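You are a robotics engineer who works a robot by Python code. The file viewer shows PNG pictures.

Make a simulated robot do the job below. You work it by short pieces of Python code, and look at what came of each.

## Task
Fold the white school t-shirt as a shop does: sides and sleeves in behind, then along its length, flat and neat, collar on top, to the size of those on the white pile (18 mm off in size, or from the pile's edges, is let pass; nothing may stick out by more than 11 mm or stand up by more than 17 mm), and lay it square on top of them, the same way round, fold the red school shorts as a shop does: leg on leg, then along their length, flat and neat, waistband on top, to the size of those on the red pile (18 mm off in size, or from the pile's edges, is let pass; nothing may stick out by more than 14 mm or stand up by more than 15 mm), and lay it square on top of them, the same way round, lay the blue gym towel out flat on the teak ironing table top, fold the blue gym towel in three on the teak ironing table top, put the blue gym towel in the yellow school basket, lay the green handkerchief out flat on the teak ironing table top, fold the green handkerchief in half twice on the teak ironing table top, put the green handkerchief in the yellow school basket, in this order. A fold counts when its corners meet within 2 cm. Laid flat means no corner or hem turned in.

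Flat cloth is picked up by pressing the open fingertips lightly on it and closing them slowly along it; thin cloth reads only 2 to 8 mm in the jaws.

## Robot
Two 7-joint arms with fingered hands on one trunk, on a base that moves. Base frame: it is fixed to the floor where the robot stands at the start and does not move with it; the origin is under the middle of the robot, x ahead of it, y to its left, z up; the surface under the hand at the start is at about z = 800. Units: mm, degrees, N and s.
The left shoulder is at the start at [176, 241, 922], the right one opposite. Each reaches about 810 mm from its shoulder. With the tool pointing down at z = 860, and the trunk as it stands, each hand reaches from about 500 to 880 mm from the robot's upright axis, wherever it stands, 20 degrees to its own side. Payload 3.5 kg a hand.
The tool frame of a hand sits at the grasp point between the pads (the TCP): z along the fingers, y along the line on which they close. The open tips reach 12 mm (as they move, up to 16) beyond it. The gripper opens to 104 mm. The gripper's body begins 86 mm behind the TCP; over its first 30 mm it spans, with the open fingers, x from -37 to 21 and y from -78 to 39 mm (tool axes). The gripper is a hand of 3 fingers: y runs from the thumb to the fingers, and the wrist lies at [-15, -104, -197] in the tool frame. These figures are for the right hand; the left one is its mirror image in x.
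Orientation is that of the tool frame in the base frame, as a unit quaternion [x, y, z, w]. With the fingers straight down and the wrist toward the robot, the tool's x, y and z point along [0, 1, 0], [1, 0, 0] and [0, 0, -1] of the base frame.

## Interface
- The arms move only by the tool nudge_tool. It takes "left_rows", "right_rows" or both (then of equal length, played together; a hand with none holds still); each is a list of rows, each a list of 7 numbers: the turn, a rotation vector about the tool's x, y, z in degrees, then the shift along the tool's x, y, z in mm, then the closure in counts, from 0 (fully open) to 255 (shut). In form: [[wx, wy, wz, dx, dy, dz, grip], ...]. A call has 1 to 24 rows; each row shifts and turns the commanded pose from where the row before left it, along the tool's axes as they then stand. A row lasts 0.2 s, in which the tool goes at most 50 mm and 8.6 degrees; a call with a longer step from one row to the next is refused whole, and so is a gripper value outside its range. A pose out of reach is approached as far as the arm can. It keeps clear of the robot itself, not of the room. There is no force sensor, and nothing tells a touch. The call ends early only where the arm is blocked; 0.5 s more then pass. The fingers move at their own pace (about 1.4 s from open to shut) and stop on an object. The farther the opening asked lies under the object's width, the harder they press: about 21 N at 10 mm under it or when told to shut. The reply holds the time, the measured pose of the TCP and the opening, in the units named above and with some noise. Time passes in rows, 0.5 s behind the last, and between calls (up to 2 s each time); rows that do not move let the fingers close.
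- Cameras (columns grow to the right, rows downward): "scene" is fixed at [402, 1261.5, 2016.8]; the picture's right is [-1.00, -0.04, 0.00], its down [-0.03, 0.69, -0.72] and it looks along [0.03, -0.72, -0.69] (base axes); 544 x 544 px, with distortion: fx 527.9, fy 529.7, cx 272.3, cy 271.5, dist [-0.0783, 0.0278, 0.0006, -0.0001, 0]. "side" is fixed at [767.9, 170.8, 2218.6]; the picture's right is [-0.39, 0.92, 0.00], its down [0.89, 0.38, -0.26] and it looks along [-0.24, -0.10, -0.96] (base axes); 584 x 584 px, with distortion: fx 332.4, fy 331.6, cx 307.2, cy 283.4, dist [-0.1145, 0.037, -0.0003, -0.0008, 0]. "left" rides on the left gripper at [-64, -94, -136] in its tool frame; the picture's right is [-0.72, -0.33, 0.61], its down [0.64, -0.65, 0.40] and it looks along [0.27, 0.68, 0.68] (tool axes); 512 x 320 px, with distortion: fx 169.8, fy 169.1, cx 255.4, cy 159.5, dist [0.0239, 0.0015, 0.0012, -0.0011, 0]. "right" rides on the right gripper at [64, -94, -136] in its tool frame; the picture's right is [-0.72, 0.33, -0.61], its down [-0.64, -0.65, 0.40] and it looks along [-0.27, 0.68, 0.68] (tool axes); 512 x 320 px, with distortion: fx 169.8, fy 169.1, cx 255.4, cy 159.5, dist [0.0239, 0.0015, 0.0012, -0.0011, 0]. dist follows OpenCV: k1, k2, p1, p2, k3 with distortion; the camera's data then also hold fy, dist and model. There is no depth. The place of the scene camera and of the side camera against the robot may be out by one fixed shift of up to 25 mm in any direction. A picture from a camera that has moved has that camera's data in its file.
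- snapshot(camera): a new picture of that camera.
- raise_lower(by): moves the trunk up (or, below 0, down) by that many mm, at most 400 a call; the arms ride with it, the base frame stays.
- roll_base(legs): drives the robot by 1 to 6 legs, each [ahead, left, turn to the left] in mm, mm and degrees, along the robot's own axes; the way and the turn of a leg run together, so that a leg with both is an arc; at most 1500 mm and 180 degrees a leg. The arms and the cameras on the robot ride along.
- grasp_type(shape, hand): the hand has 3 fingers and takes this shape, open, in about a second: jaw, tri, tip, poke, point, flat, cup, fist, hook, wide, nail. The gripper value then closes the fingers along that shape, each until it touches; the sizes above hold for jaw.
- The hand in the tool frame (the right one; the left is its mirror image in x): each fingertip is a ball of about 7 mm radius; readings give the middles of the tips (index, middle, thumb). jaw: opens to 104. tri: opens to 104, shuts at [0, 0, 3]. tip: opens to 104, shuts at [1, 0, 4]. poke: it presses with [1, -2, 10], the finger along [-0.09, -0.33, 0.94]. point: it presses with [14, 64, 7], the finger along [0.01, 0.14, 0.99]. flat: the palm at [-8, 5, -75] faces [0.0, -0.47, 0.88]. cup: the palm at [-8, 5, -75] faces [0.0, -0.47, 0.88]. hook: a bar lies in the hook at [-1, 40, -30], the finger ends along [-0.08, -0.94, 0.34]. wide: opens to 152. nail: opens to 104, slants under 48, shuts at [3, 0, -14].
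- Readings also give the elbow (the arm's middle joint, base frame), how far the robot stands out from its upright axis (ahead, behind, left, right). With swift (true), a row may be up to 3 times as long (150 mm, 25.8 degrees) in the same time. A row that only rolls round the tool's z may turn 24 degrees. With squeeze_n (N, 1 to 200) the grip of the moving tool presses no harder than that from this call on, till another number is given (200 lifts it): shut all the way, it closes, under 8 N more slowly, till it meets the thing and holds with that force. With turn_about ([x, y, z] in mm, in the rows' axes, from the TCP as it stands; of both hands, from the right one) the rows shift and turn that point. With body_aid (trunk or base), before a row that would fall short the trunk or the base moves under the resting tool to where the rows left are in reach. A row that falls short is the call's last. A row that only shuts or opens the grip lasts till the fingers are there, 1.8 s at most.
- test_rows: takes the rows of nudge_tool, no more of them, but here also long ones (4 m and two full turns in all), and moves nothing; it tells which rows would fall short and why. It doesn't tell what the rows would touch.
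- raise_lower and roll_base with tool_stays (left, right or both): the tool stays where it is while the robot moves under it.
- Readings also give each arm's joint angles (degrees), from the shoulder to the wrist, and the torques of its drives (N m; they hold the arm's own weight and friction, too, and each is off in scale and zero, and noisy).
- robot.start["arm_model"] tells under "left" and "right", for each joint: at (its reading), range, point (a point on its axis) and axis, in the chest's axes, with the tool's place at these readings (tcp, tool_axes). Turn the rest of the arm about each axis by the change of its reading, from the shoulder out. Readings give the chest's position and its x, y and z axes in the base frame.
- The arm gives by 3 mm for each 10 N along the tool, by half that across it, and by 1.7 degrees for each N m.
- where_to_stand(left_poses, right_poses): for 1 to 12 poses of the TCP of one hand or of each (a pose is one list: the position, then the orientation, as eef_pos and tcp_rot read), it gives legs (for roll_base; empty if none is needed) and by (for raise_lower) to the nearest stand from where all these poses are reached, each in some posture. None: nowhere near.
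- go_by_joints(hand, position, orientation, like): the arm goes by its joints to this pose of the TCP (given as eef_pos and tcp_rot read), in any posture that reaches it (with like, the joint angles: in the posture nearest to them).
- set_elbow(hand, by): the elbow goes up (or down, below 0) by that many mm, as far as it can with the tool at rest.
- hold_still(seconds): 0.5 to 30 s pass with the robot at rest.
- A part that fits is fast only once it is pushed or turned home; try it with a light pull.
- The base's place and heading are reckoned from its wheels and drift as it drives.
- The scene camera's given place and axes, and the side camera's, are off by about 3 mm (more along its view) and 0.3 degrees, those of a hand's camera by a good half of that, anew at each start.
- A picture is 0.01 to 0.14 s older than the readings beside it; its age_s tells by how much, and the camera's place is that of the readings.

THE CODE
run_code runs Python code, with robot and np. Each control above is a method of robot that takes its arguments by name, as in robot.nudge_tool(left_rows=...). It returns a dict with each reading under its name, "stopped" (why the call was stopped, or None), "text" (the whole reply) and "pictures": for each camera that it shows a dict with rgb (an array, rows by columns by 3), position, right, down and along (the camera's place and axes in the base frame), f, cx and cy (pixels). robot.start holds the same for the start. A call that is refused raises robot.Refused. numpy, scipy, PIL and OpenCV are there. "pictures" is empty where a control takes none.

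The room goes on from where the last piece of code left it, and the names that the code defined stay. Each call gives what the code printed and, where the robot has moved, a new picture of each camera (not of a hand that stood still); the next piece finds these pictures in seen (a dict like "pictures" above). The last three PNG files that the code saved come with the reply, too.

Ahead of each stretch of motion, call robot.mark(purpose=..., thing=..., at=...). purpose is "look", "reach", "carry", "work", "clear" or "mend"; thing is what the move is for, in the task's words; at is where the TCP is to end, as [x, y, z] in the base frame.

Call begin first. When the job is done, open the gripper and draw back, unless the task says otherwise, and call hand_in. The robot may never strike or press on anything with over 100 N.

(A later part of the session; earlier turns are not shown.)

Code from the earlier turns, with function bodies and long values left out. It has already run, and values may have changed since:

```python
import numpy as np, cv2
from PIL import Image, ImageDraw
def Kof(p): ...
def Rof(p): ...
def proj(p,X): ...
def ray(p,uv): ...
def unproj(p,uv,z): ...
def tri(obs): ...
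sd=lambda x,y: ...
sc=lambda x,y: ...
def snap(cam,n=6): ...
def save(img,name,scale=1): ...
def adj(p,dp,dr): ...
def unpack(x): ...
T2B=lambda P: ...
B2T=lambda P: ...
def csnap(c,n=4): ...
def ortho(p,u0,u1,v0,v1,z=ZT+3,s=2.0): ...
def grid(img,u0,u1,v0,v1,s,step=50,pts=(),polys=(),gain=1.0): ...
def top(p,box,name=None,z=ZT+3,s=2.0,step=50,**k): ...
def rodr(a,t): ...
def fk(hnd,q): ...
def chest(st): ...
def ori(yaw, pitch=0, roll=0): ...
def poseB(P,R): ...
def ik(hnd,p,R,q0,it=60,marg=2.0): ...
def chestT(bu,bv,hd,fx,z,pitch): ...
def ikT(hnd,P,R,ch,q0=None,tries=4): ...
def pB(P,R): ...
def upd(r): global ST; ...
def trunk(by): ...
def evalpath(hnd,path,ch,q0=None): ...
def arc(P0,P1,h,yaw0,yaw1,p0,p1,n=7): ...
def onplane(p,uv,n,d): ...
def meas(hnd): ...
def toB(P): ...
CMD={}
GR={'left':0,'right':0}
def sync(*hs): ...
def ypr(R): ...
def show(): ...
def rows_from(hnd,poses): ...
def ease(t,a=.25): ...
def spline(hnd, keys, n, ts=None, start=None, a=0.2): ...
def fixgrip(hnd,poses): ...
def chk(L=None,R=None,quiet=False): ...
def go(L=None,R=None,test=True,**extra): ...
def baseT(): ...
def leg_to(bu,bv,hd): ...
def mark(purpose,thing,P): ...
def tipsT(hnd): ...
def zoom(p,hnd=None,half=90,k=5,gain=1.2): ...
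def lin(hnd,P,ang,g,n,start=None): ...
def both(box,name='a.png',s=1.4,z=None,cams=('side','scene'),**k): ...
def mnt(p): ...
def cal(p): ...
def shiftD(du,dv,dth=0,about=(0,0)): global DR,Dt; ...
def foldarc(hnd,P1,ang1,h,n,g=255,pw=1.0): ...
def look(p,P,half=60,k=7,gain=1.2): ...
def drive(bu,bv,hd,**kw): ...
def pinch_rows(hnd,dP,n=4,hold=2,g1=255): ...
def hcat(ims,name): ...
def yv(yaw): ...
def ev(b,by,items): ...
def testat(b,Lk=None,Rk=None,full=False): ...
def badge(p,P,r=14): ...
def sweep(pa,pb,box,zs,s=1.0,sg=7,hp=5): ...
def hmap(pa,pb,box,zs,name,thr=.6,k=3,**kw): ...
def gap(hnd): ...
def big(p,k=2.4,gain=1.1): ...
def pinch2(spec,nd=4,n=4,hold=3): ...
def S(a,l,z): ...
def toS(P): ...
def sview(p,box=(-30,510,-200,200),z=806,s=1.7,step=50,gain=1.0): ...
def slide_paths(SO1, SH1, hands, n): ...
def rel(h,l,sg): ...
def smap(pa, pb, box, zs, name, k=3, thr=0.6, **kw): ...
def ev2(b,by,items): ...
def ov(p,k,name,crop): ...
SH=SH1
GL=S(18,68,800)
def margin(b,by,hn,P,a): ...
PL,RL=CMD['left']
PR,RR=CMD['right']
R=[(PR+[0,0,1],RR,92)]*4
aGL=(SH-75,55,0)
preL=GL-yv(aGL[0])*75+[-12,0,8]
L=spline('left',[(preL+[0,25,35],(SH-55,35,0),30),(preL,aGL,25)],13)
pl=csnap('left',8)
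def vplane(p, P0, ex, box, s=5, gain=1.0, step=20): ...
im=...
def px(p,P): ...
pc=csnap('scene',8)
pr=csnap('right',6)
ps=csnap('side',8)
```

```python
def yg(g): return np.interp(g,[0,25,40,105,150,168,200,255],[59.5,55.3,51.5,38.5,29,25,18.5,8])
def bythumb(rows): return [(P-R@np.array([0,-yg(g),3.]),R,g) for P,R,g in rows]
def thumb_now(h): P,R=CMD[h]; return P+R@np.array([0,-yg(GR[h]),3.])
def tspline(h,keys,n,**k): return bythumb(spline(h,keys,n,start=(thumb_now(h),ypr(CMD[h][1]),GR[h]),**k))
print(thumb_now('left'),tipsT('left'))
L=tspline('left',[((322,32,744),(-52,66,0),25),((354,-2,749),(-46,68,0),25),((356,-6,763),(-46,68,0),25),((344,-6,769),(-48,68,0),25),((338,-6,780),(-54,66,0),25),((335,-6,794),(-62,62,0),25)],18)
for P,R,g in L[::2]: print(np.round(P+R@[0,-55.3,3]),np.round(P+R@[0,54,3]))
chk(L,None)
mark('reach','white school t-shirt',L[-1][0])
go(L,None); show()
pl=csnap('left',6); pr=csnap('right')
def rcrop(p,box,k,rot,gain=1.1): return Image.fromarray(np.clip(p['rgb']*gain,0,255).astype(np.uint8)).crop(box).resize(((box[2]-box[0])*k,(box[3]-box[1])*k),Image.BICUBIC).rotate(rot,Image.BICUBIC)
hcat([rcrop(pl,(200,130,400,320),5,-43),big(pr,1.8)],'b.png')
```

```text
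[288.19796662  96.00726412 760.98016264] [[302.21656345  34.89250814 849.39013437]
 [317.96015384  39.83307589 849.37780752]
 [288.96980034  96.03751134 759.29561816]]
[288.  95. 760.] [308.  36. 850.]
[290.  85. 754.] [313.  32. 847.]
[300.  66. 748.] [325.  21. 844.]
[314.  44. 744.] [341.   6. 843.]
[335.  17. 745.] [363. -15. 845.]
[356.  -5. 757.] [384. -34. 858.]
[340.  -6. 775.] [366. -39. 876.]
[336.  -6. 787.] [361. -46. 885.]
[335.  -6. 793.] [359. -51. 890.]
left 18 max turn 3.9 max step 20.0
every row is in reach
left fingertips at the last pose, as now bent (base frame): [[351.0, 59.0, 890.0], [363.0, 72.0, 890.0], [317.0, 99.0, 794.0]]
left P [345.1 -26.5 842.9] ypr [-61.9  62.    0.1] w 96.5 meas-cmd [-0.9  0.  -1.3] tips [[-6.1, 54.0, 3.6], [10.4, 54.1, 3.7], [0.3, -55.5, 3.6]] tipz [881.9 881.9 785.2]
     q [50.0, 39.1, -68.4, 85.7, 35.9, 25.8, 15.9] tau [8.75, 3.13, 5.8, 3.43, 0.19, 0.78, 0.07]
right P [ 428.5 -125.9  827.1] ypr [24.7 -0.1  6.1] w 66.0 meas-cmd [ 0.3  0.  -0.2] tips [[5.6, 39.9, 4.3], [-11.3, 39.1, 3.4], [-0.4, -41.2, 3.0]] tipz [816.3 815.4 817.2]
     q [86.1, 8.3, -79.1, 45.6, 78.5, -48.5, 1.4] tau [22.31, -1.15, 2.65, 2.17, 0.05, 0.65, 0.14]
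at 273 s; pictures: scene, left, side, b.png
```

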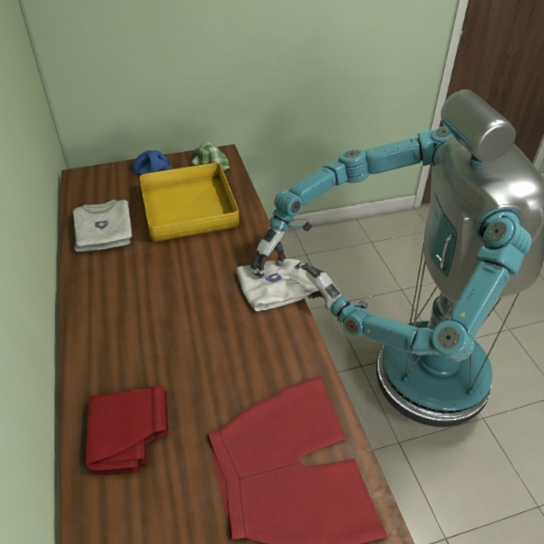

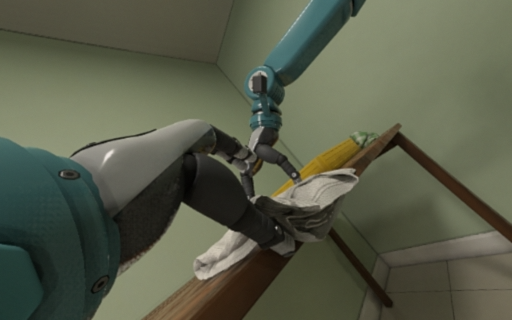

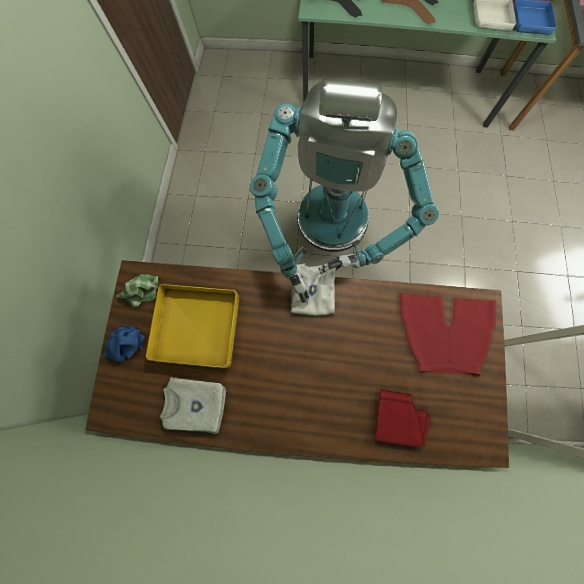

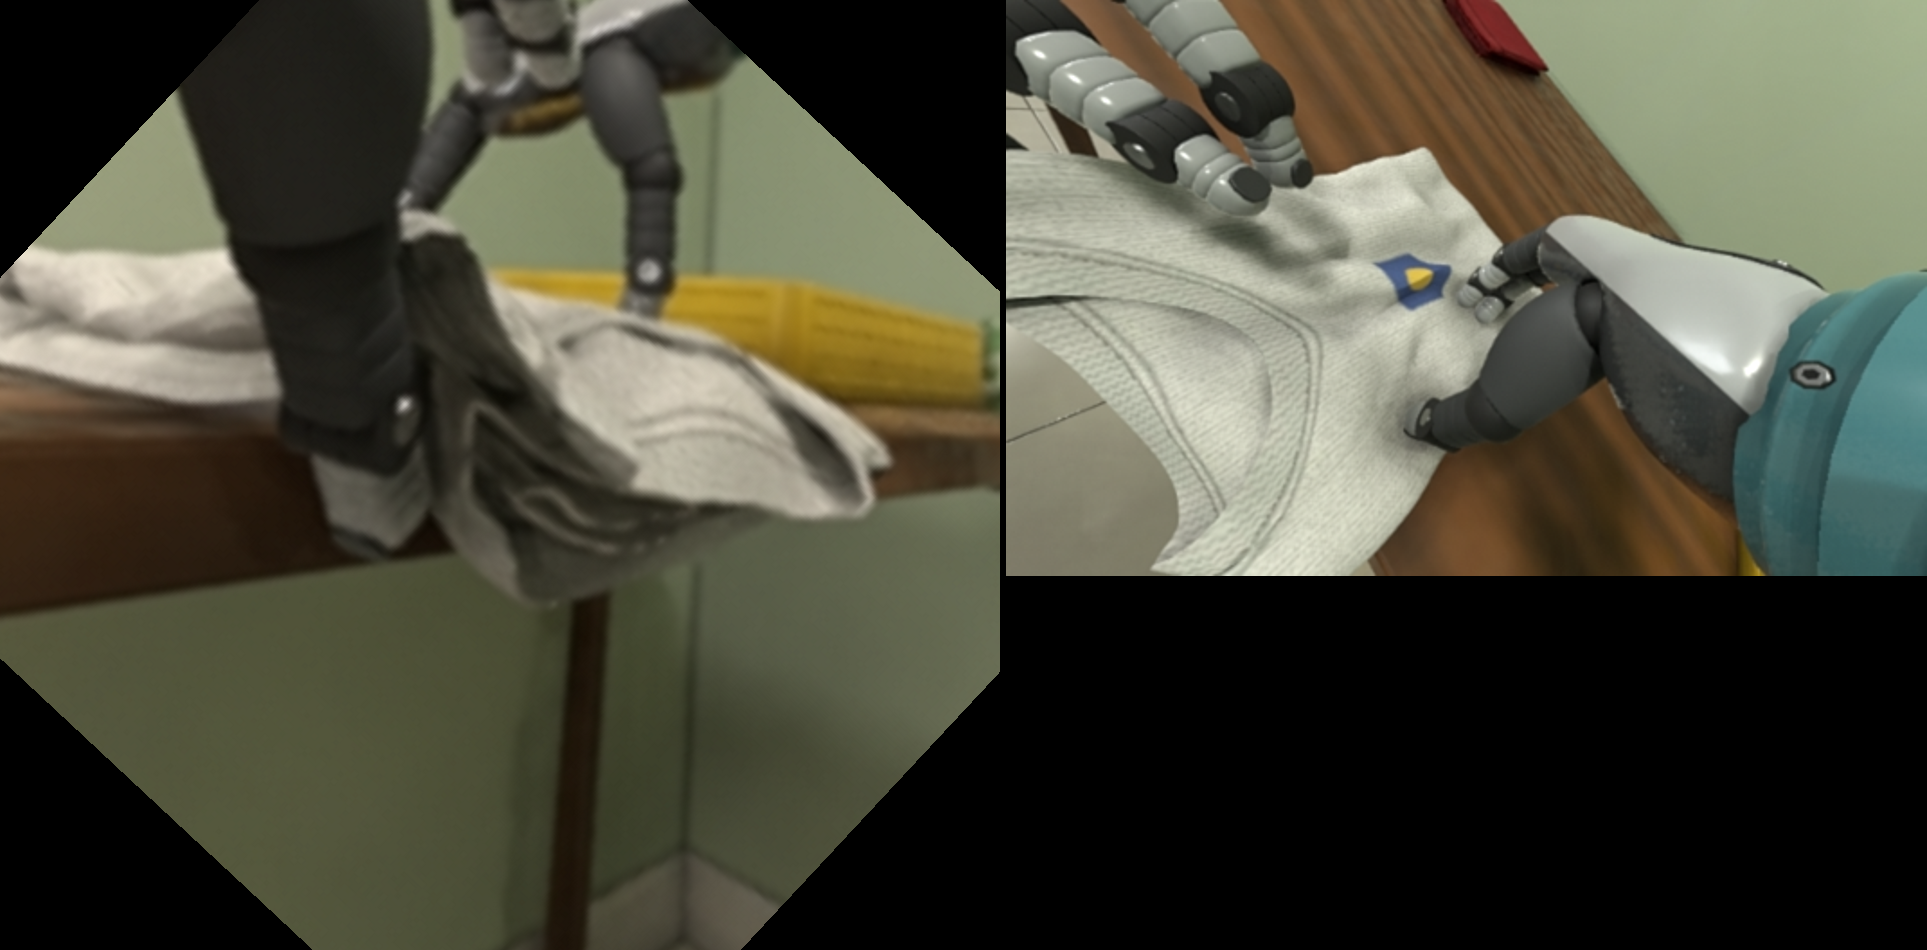

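```python
ps=csnap('side',8); pc=csnap('scene',8)
def dots(im,p,pts):
    x0,y0,k=im.info['map']; d=ImageDraw.Draw(im)
    for P,col in pts:
        c=(np.array(px(p,P))-[x0,y0]+.5)*k; d.ellipse([c[0]-4,c[1]-4,c[0]+4,c[1]+4],outline=col,width=2)
    return im
T=tipsT('left'); print(T)
pts=[(T[2],(255,0,0)),(T[2]+[0,0,20],(255,128,0)),(T[0],(0,0,255)),(T[1],(0,0,255))]
hcat([dots(look(ps,S(20,50,810),24,14,1),ps,pts),dots(look(pc,S(20,50,810),32,10,1),pc,pts),dots(look(pl,T[2]+[0,0,20],64,5,1.4),pl,pts)],'a.png')
```

```text
[[353.13205043 -54.61052618 888.87047919]
 [367.74436379 -46.94588577 888.93036057]
 [334.6009757   -6.17776866 792.21605732]]
(picture shrunk)
at 273 s; pictures: a.png
```

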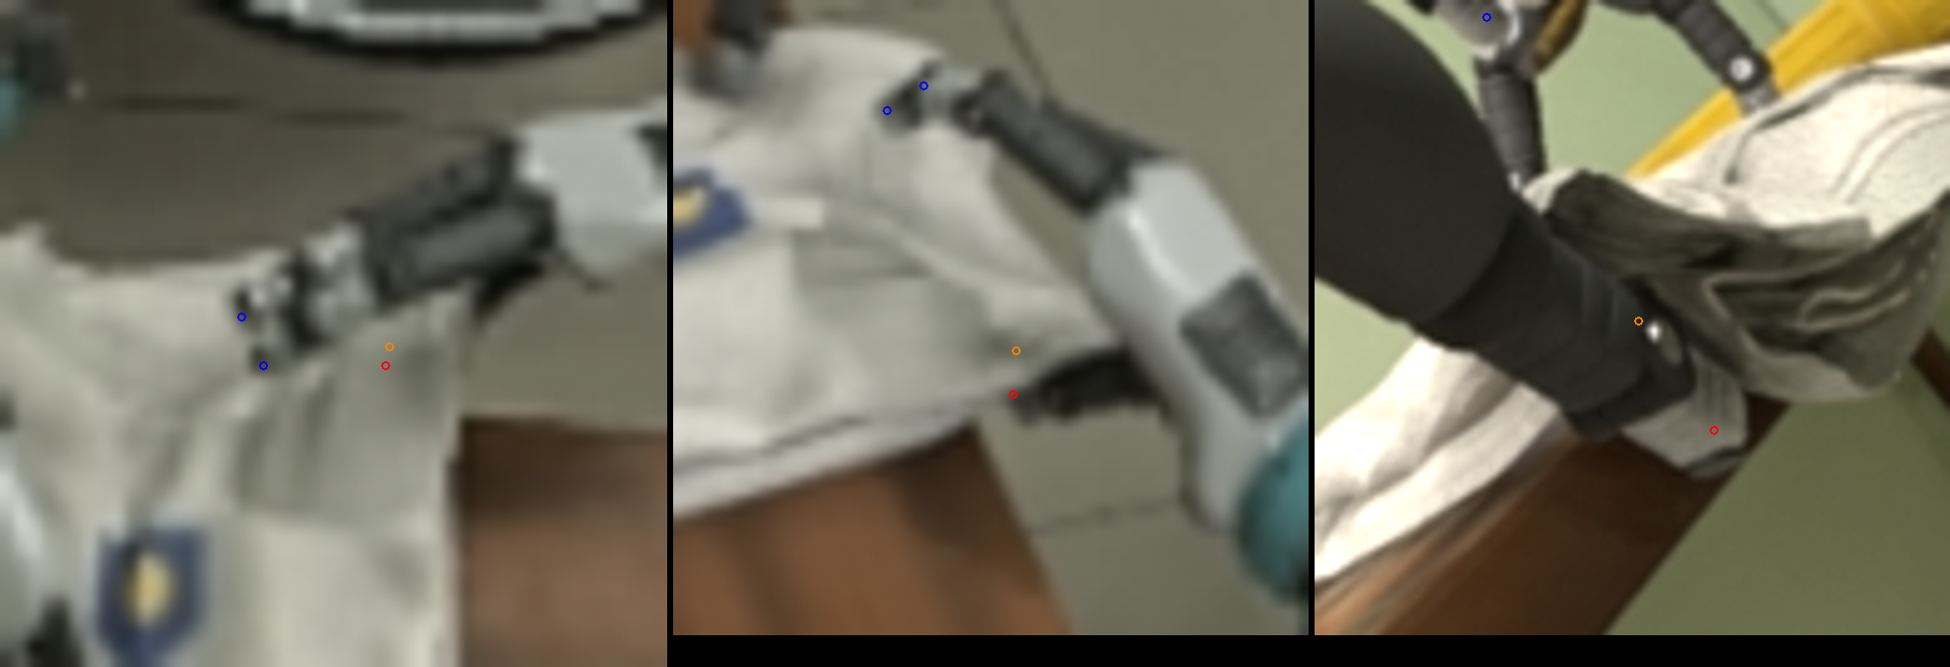

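```python
T0=thumb_now('left'); a0=ypr(CMD['left'][1]); T1=np.array([333,-6,798.]); a1=np.array([-68,62,0.])
gs=[25,60,95,130,160,190,220,255,255,255]; ys=[55.3,48,40,33,27,21,16,14,14,14]
L=[]
for i,(g,y) in enumerate(zip(gs[1:],ys[1:])):
    t=min(1,(i+1)/5); R_=ori(*(a0+(a1-a0)*t)); L.append((T0+(T1-T0)*t-R_@np.array([0,-y,3.]),R_,g))
chk(L,None)
mark('reach','white school t-shirt',L[-1][0])
go(L,None); show(); print(gap('left'),tipsT('left'))
pl=csnap('left',6); pr=csnap('right')
hcat([rcrop(pl,(180,110,380,300),5,-43,1.3),big(pr,1.8)],'b.png')
```

```text
left 9 max turn 1.2 max step 7.4
every row is in reach
left fingertips at the last pose, as now bent (base frame): [[332.0, 70.0, 857.0], [345.0, 81.0, 857.0], [303.0, 114.0, 761.0]]
left P [333.   -8.7 812. ] ypr [-67.9  62.1   0.2] w 0.0 meas-cmd [-1.5  1.   0.2] tips [[-5.9, 7.1, 4.8], [10.7, 5.4, 6.0], [0.2, -12.6, 3.4]] tipz [809.  807.  792.3]
     q [53.9, 39.4, -77.3, 76.6, 29.8, 38.5, 25.1] tau [9.34, 3.48, 5.2, 2.53, 0.2, 0.52, 0.09]
right P [ 428.5 -125.9  827.2] ypr [24.7 -0.1  6.1] w 66.0 meas-cmd [ 0.3  0.  -0.1] tips [[5.6, 39.9, 4.3], [-11.3, 39.1, 3.4], [-0.4, -41.2, 3.0]] tipz [816.4 815.5 817.3]
     q [86.1, 8.3, -79.1, 45.6, 78.6, -48.5, 1.3] tau [22.3, -1.24, 2.62, 2.08, 0.04, 0.67, 0.12]
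19.7 [[330.32429826 -17.88636938 816.0084394 ]
 [345.81647901 -11.89758244 814.00425218]
 [332.10956836  -5.88505057 799.2740091 ]]
at 276 s; pictures: scene, left, side, b.png
```

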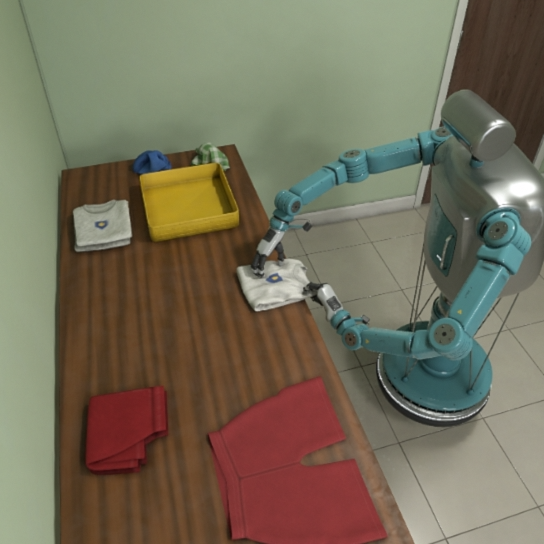

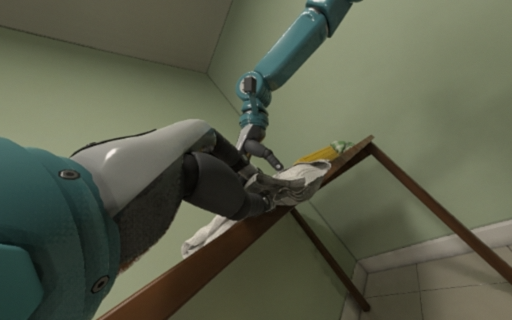

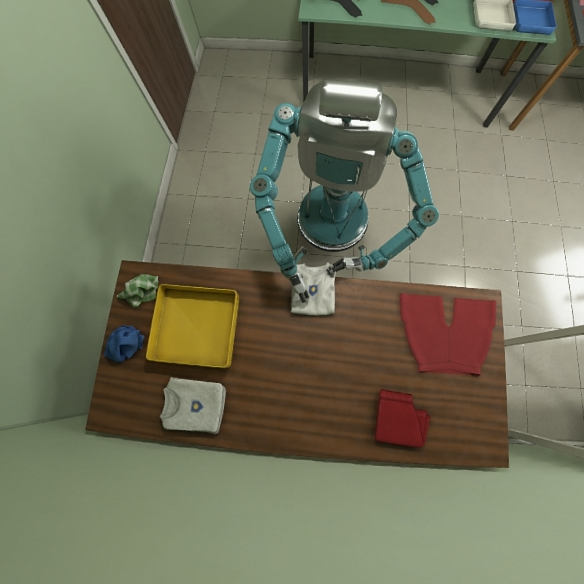

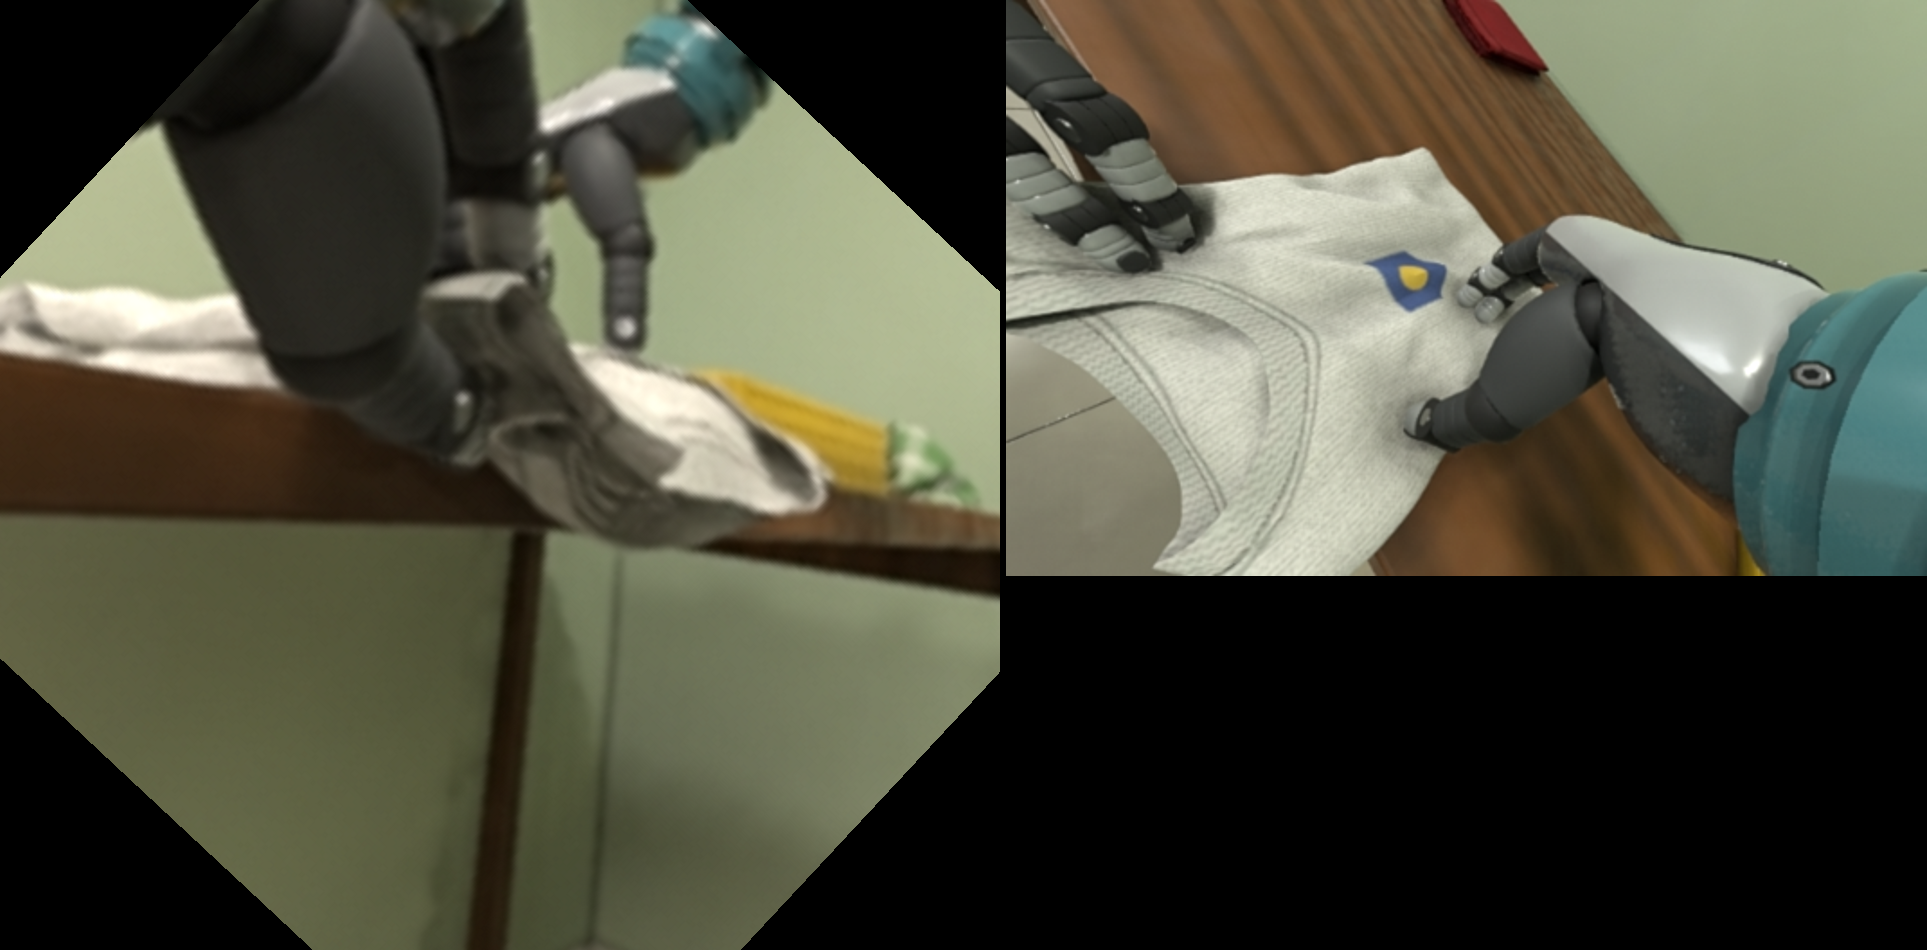

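```python
T0=thumb_now('right'); print(T0)
R=tspline('right',[(T0+[-6,-2,10],(25,0,6),70),(T0+[-30,0,48],(18,10,4),40),((290,-125,850),(-5,40,0),25),((258,-102,790),(-24,66,0),25),((290,-104,741),(-28,75,0),25)],17)
cm=CMD['right']; g_=GR['right']; CMD['right']=R[-1][:2]; GR['right']=25
R+=tspline('right',[((340,-126,742),(-28,75,0),25),((356,-130,748),(-28,75,0),25),((344,-129,758),(-28,75,0),25),((338,-128,770),(-28,73,0),25),((335,-128,785),(-28,68,0),25),((334,-128,795),(-28,64,0),25)],14)
CMD['right']=cm; GR['right']=g_
for P,R_,g in R[::2]: print(np.round(P+R_@[0,-yg(g),3]),np.round(P+R_@[0,yg(g),3]),round(g))
print(chk(None,R[:24]))
print(testat(baseT(),None,[(r[0],r[1]) for r in R[1::2]]))
```

```text
[ 390.74093695 -142.74355667  824.34470392]
[ 388. -144.  829.] [ 467. -107.  829.] 81
[ 371. -144.  862.] [ 463. -108.  870.] 47
[ 343. -140.  871.] [ 443. -119.  902.] 34
[ 315. -133.  863.] [ 411. -127.  914.] 27
[ 291. -125.  851.] [ 376. -132.  921.] 25
[ 272. -114.  832.] [ 340. -130.  918.] 25
[ 259. -103.  802.] [ 307. -122.  900.] 25
[ 274. -103.  761.] [ 305. -118.  866.] 25
[ 290. -104.  741.] [ 315. -117.  848.] 25
[ 299. -109.  741.] [ 324. -122.  848.] 25
[ 321. -119.  741.] [ 346. -133.  848.] 25
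[ 346. -128.  743.] [ 371. -141.  850.] 25
[ 345. -129.  757.] [ 370. -143.  864.] 25
[ 336. -128.  777.] [ 368. -145.  882.] 25
[ 334. -128.  791.] [ 374. -149.  891.] 25
[ 334. -128.  795.] [ 377. -151.  894.] 25
right 24 max turn 8.5 max step 25.3
every row is in reach
right fingertips at the last pose, as now bent (base frame): [[404.0, -10.0, 840.0], [401.0, -27.0, 840.0], [381.0, -12.0, 762.0]]
True
every row is in reach
at 277 s; pictures: scene, side
```

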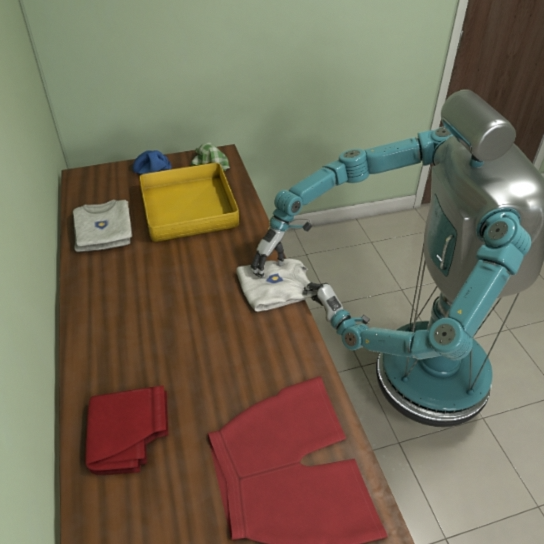

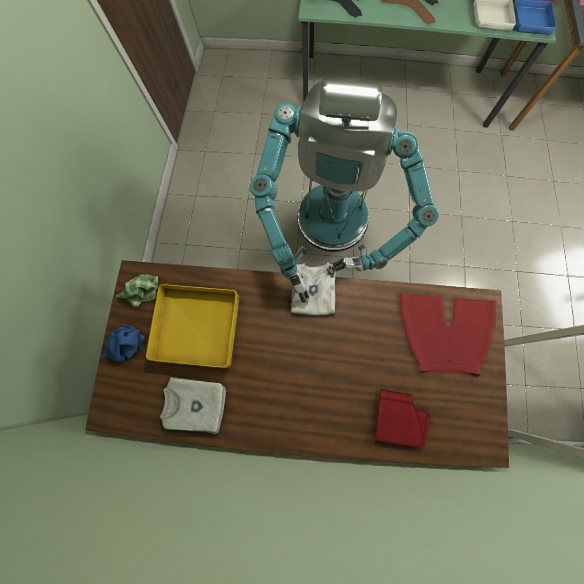

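```python
mark('reach','white school t-shirt',R[-1][0])
go(None,R[:17]); show()
pr=csnap('right',6); pl=csnap('left',6)
hcat([vplane(pr,np.array([336.,0]),-90,(-60,220,720,860),s=3.4,gain=1.3),rcrop(pr,(110,120,330,320),4,50,1.3)],'a.png')
```

```text
left P [332.6  -8.6 812.4] ypr [-68.   62.1   0.3] w 0.0 meas-cmd [-1.9  1.   0.6] tips [[-7.0, 3.9, 3.6], [10.7, 2.6, 5.9], [0.2, -12.6, 3.4]] tipz [807.1 805.  792.7]
     q [53.8, 39.5, -77.3, 76.8, 29.8, 38.4, 25.0] tau [8.37, 3.67, 4.68, 1.6, 0.15, 0.29, 0.06]
right P [ 299.6 -111.2  797.4] ypr [-27.9  75.1   0. ] w 94.2 meas-cmd [-0.5 -1.8  2.2] tips [[5.4, 54.7, 3.5], [-11.2, 54.3, 4.1], [-0.1, -54.9, 3.1]] tipz [842.4 841.8 736.5]
     q [45.1, 0.2, -90.0, 62.0, -73.1, -99.3, 111.2] tau [13.37, -3.9, 1.32, 4.34, -0.57, -0.39, 0.11]
at 280 s; pictures: scene, right, side, a.png
```

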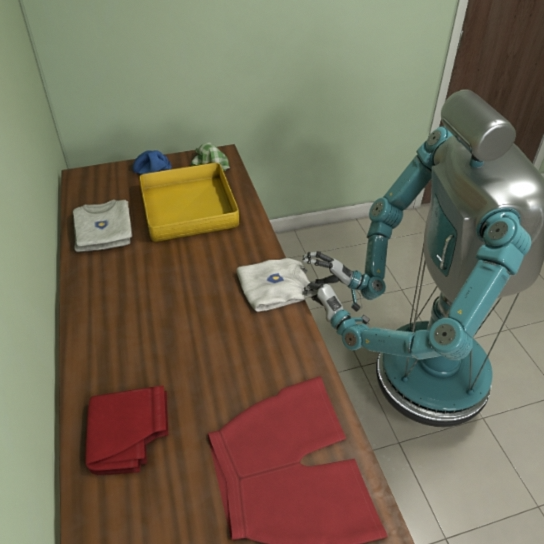

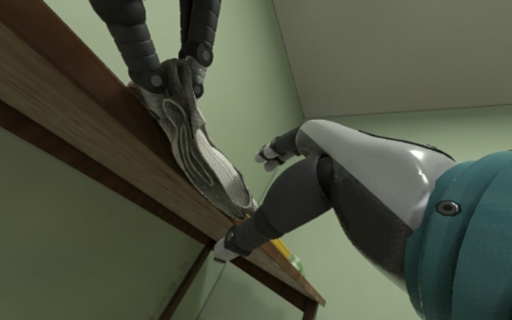

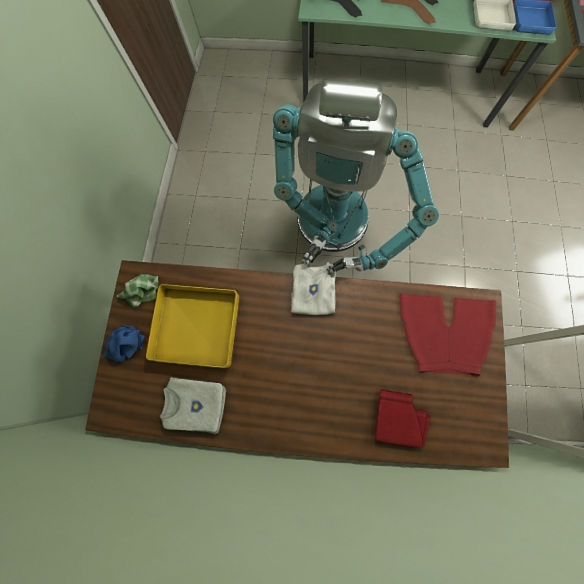

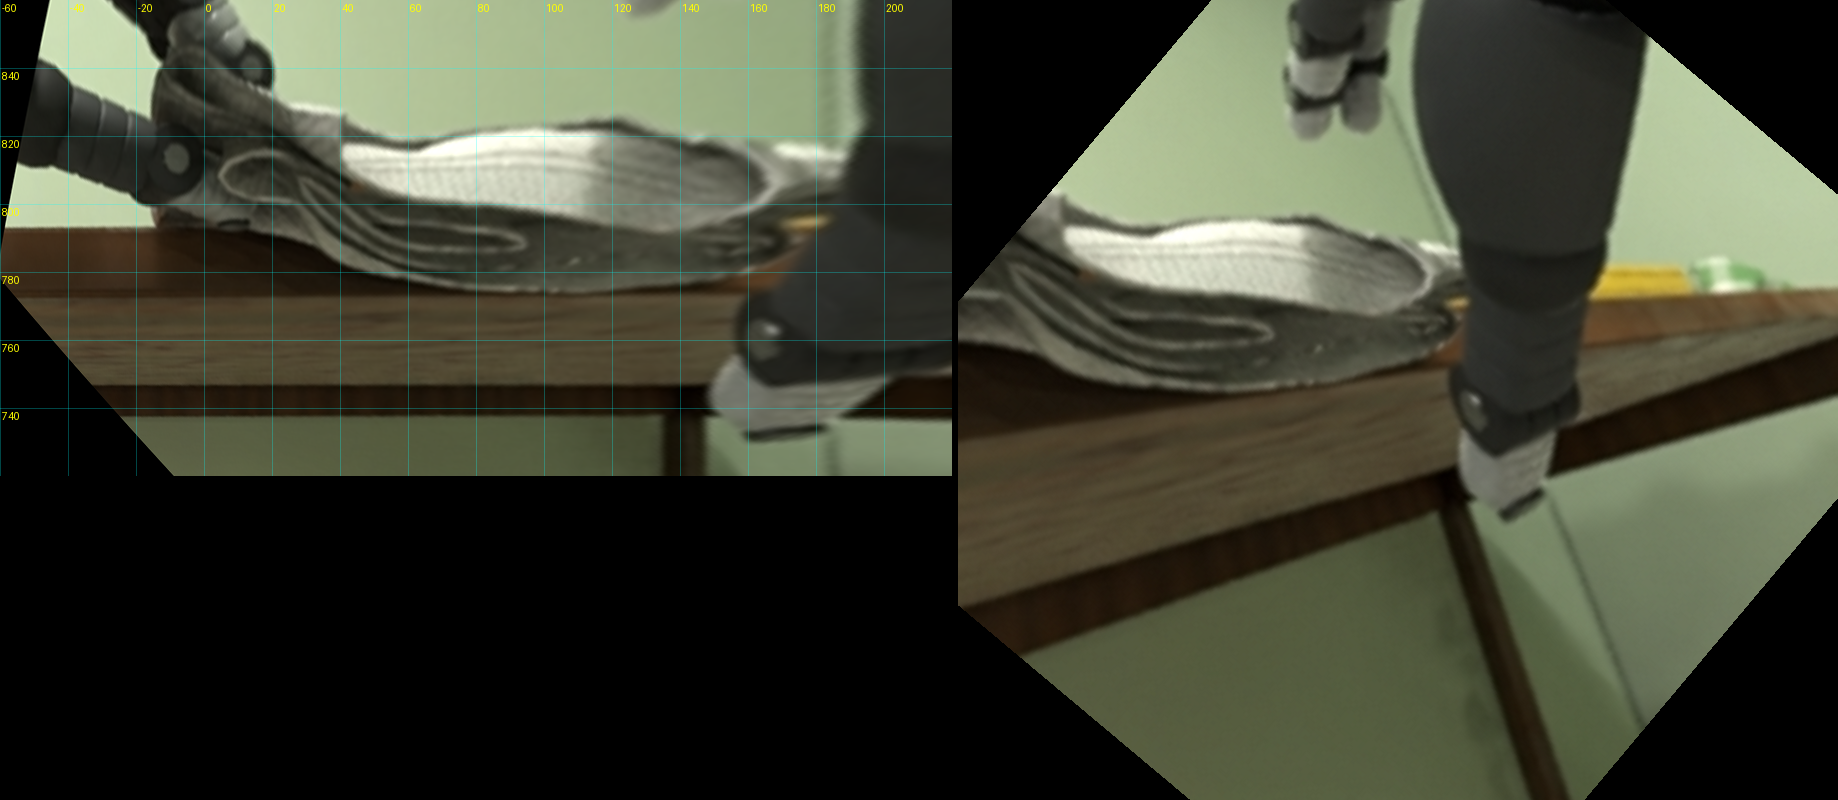

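```python
T=tipsT('left'); print(T, B2T(pr['position']))
pts=[(T[2],(255,0,0)),(T[0],(0,0,255)),(T[1],(0,0,255))]
pr=csnap('right',10); pl=csnap('left',10)
hcat([dots(look(pr,T[2],45,10,1.9),pr,pts).rotate(55,Image.BICUBIC),dots(look(pl,T[2],45,10,1.7),pl,pts).rotate(-45,Image.BICUBIC)],'a.png')
```

```text
[[327.92744501 -15.88844061 814.13258713]
 [344.88570313 -10.5882152  811.98897059]
 [331.71592547  -5.85326869 799.67323928]] [191.70593545  19.51021615 741.08696   ]
at 280 s; pictures: a.png
```

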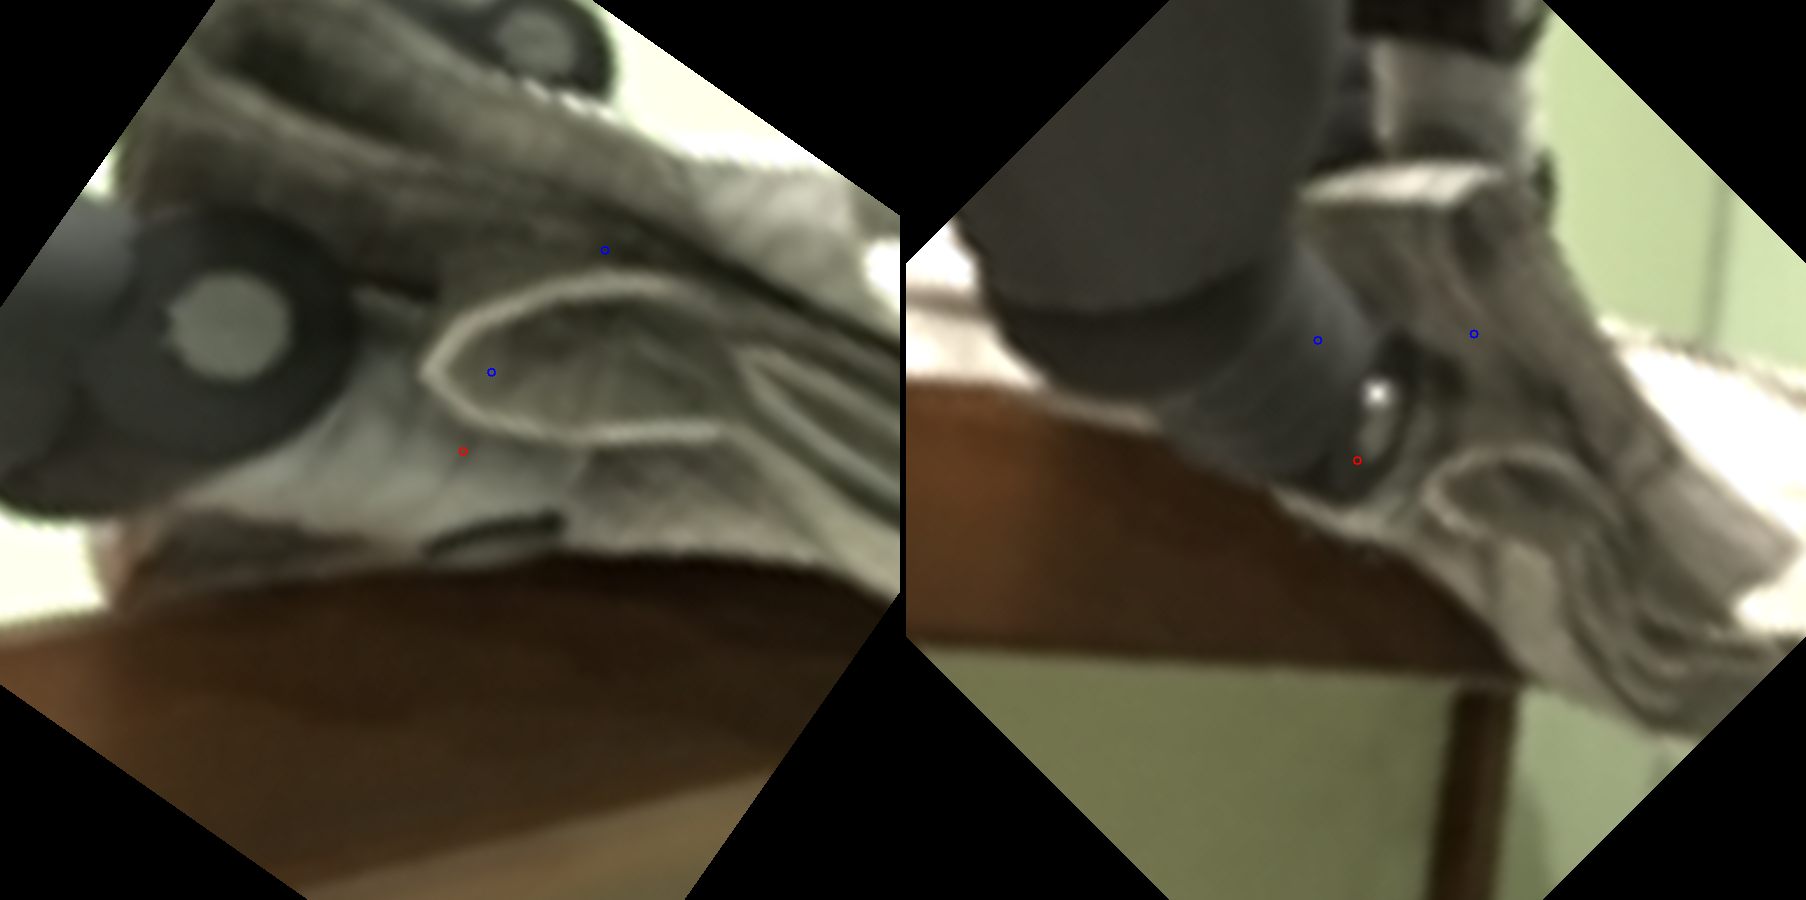

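```python
def unrot(im,xy,rot):
    x0,y0,k=im.info['map']; c=np.array(im.size)/2; t=np.radians(rot); d=np.array(xy,float)-c
    q=c+np.array([np.cos(t)*d[0]-np.sin(t)*d[1],np.sin(t)*d[0]+np.cos(t)*d[1]]); return (q[0]/k+x0-.5,q[1]/k+y0-.5)
iR=look(pr,T[2],45,10,1.9); iL=look(pl,T[2],45,10,1.7)
print(unrot(iR,(463,452),55),px(pr,T[2]))
for nm,a,b in (('hem corner',(425,375),(519,492)),('hem low',(720,432),(622,548)),('top loop',(640,275),(610,450))):
    X,res=tri([(pr,unrot(iR,a,55)),(pl,unrot(iL,b,-45))]); print(nm,np.round(B2T(X),1),np.round(res,1))
go(None,R[17:]); show()
pr=csnap('right',6); pl=csnap('left',6)
T=tipsT('right'); pts=[(T[2],(255,0,0))]
hcat([dots(look(pr,T[2]+[0,15,10],70,6,1.6),pr,pts).rotate(50,Image.BICUBIC),dots(look(pl,T[2],45,10,1.5),pl,pts).rotate(-45,Image.BICUBIC)],'a.png')
```

```text
(np.float64(159.08181895839857), np.float64(106.6796129448459)) (np.float64(159.12421486119928), np.float64(106.62613131598349))
hem corner [ 3.17e+02 -6.00e-01  7.98e+02] [1.2 1.2]
hem low [320.8 -20.7 794.1] [0.3 0.3]
top loop [317.8 -14.6 804.2] [2. 2.]
left P [332.6  -8.6 812.5] ypr [-68.   62.1   0.3] w 0.0 meas-cmd [-1.9  1.   0.7] tips [[-7.0, 3.9, 3.6], [10.7, 2.6, 5.9], [0.2, -12.6, 3.4]] tipz [807.2 805.1 792.8]
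     q [53.8, 39.5, -77.3, 76.7, 29.8, 38.4, 25.0] tau [8.47, 3.93, 4.67, 1.49, 0.16, 0.28, 0.07]
right P [ 353.8 -137.5  845.9] ypr [-27.9  63.9  -0.2] w 94.2 meas-cmd [ 0.7  0.6 -0.1] tips [[5.4, 54.7, 3.5], [-11.2, 54.3, 4.1], [-0.1, -54.9, 3.1]] tipz [886.4 885.9 788.3]
     q [52.2, 6.9, -81.2, 78.2, -59.2, -90.0, 98.3] tau [15.29, -3.52, 2.28, 4.58, -0.69, -0.19, 0.15]
at 283 s; pictures: scene, right, side, a.png
```

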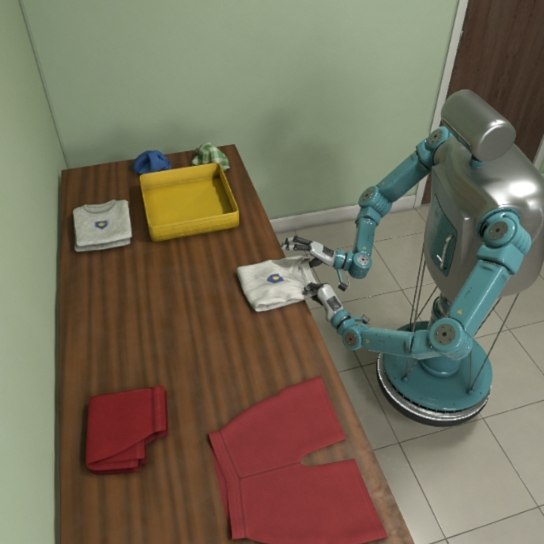

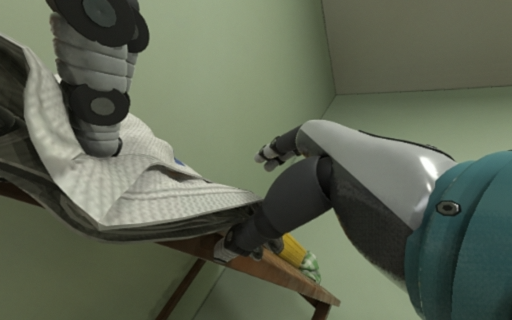

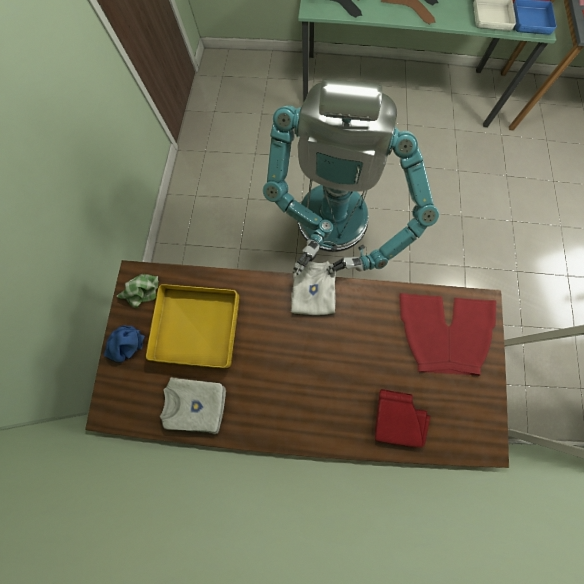

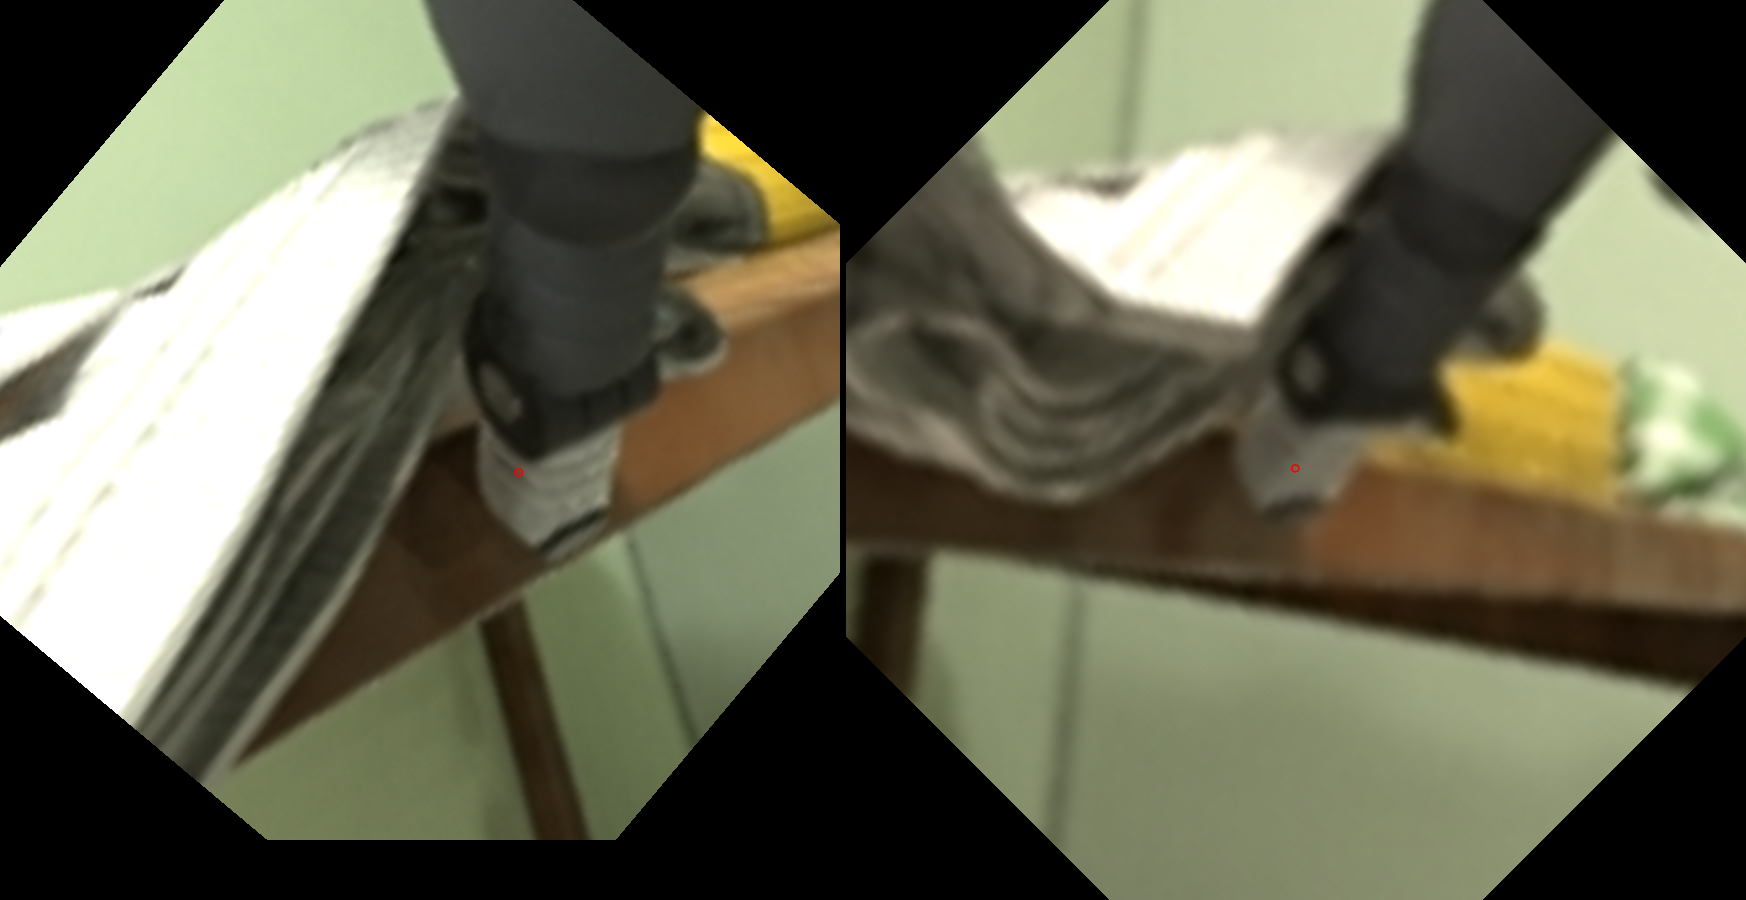

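```python
def close_on_thumb(h,T1,a1,yend=12.5,hold=2):
    T0=thumb_now(h); a0=ypr(CMD[h][1]); T1=np.array(T1,float); a1=np.array(a1,float); g0=GR[h]
    gs=list(np.linspace(g0,255,int(np.ceil((255-g0)/34))+1)[1:])+[255]*hold; out=[]
    for i,g in enumerate(gs):
        t=min(1,(i+1)/max(1,len(gs)-hold-2)); R_=ori(*(a0+(a1-a0)*t)); out.append((T0+(T1-T0)*t-R_@np.array([0,-max(yend,yg(g)),3.]),R_,g))
    return out
R=close_on_thumb('right',(336,-128,799),(-28,62,0))
chk(None,R)
go(None,R); show(); print(gap('left'),gap('right'),tipsT('right'))
pr=csnap('right',6); pl=csnap('left',6)
T=tipsT('right'); pts=[(T[2],(255,0,0))]
hcat([dots(look(pr,T[2]+[0,15,10],70,6,1.6),pr,pts).rotate(50,Image.BICUBIC),dots(look(pl,T[2]+[0,60,0],60,7,1.5),pl,pts).rotate(-45,Image.BICUBIC)],'a.png')
```

```text
right 9 max turn 0.4 max step 6.5
every row is in reach
right fingertips at the last pose, as now bent (base frame): [[390.0, -15.0, 857.0], [387.0, -32.0, 857.0], [338.0, -12.0, 761.0]]
left P [332.5  -8.6 812.5] ypr [-68.   62.1   0.3] w 0.0 meas-cmd [-2.   1.   0.7] tips [[-7.0, 3.9, 3.6], [10.7, 2.6, 5.9], [0.2, -12.6, 3.4]] tipz [807.2 805.1 792.8]
     q [53.8, 39.5, -77.3, 76.7, 29.8, 38.4, 25.0] tau [8.47, 3.56, 4.53, 1.45, 0.2, 0.34, 0.05]
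right P [ 337.7 -128.1  811.6] ypr [-27.8  62.2   0.1] w 0.1 meas-cmd [-1.1  1.4  0.2] tips [[7.1, 7.3, 5.7], [-10.7, 7.4, 5.1], [0.4, -15.1, 5.3]] tipz [808.4 808.8 788.8]
     q [48.7, 5.2, -82.1, 74.7, -60.8, -90.4, 101.6] tau [13.05, -2.77, 1.57, 4.41, -0.32, -0.18, 0.09]
16.5 22.5 [[ 348.4722924  -125.77298927  815.41623159]
 [ 339.7410553  -141.29277477  815.75053182]
 [ 335.81823607 -126.63266161  795.77072773]]
at 286 s; pictures: scene, right, side, a.png
```

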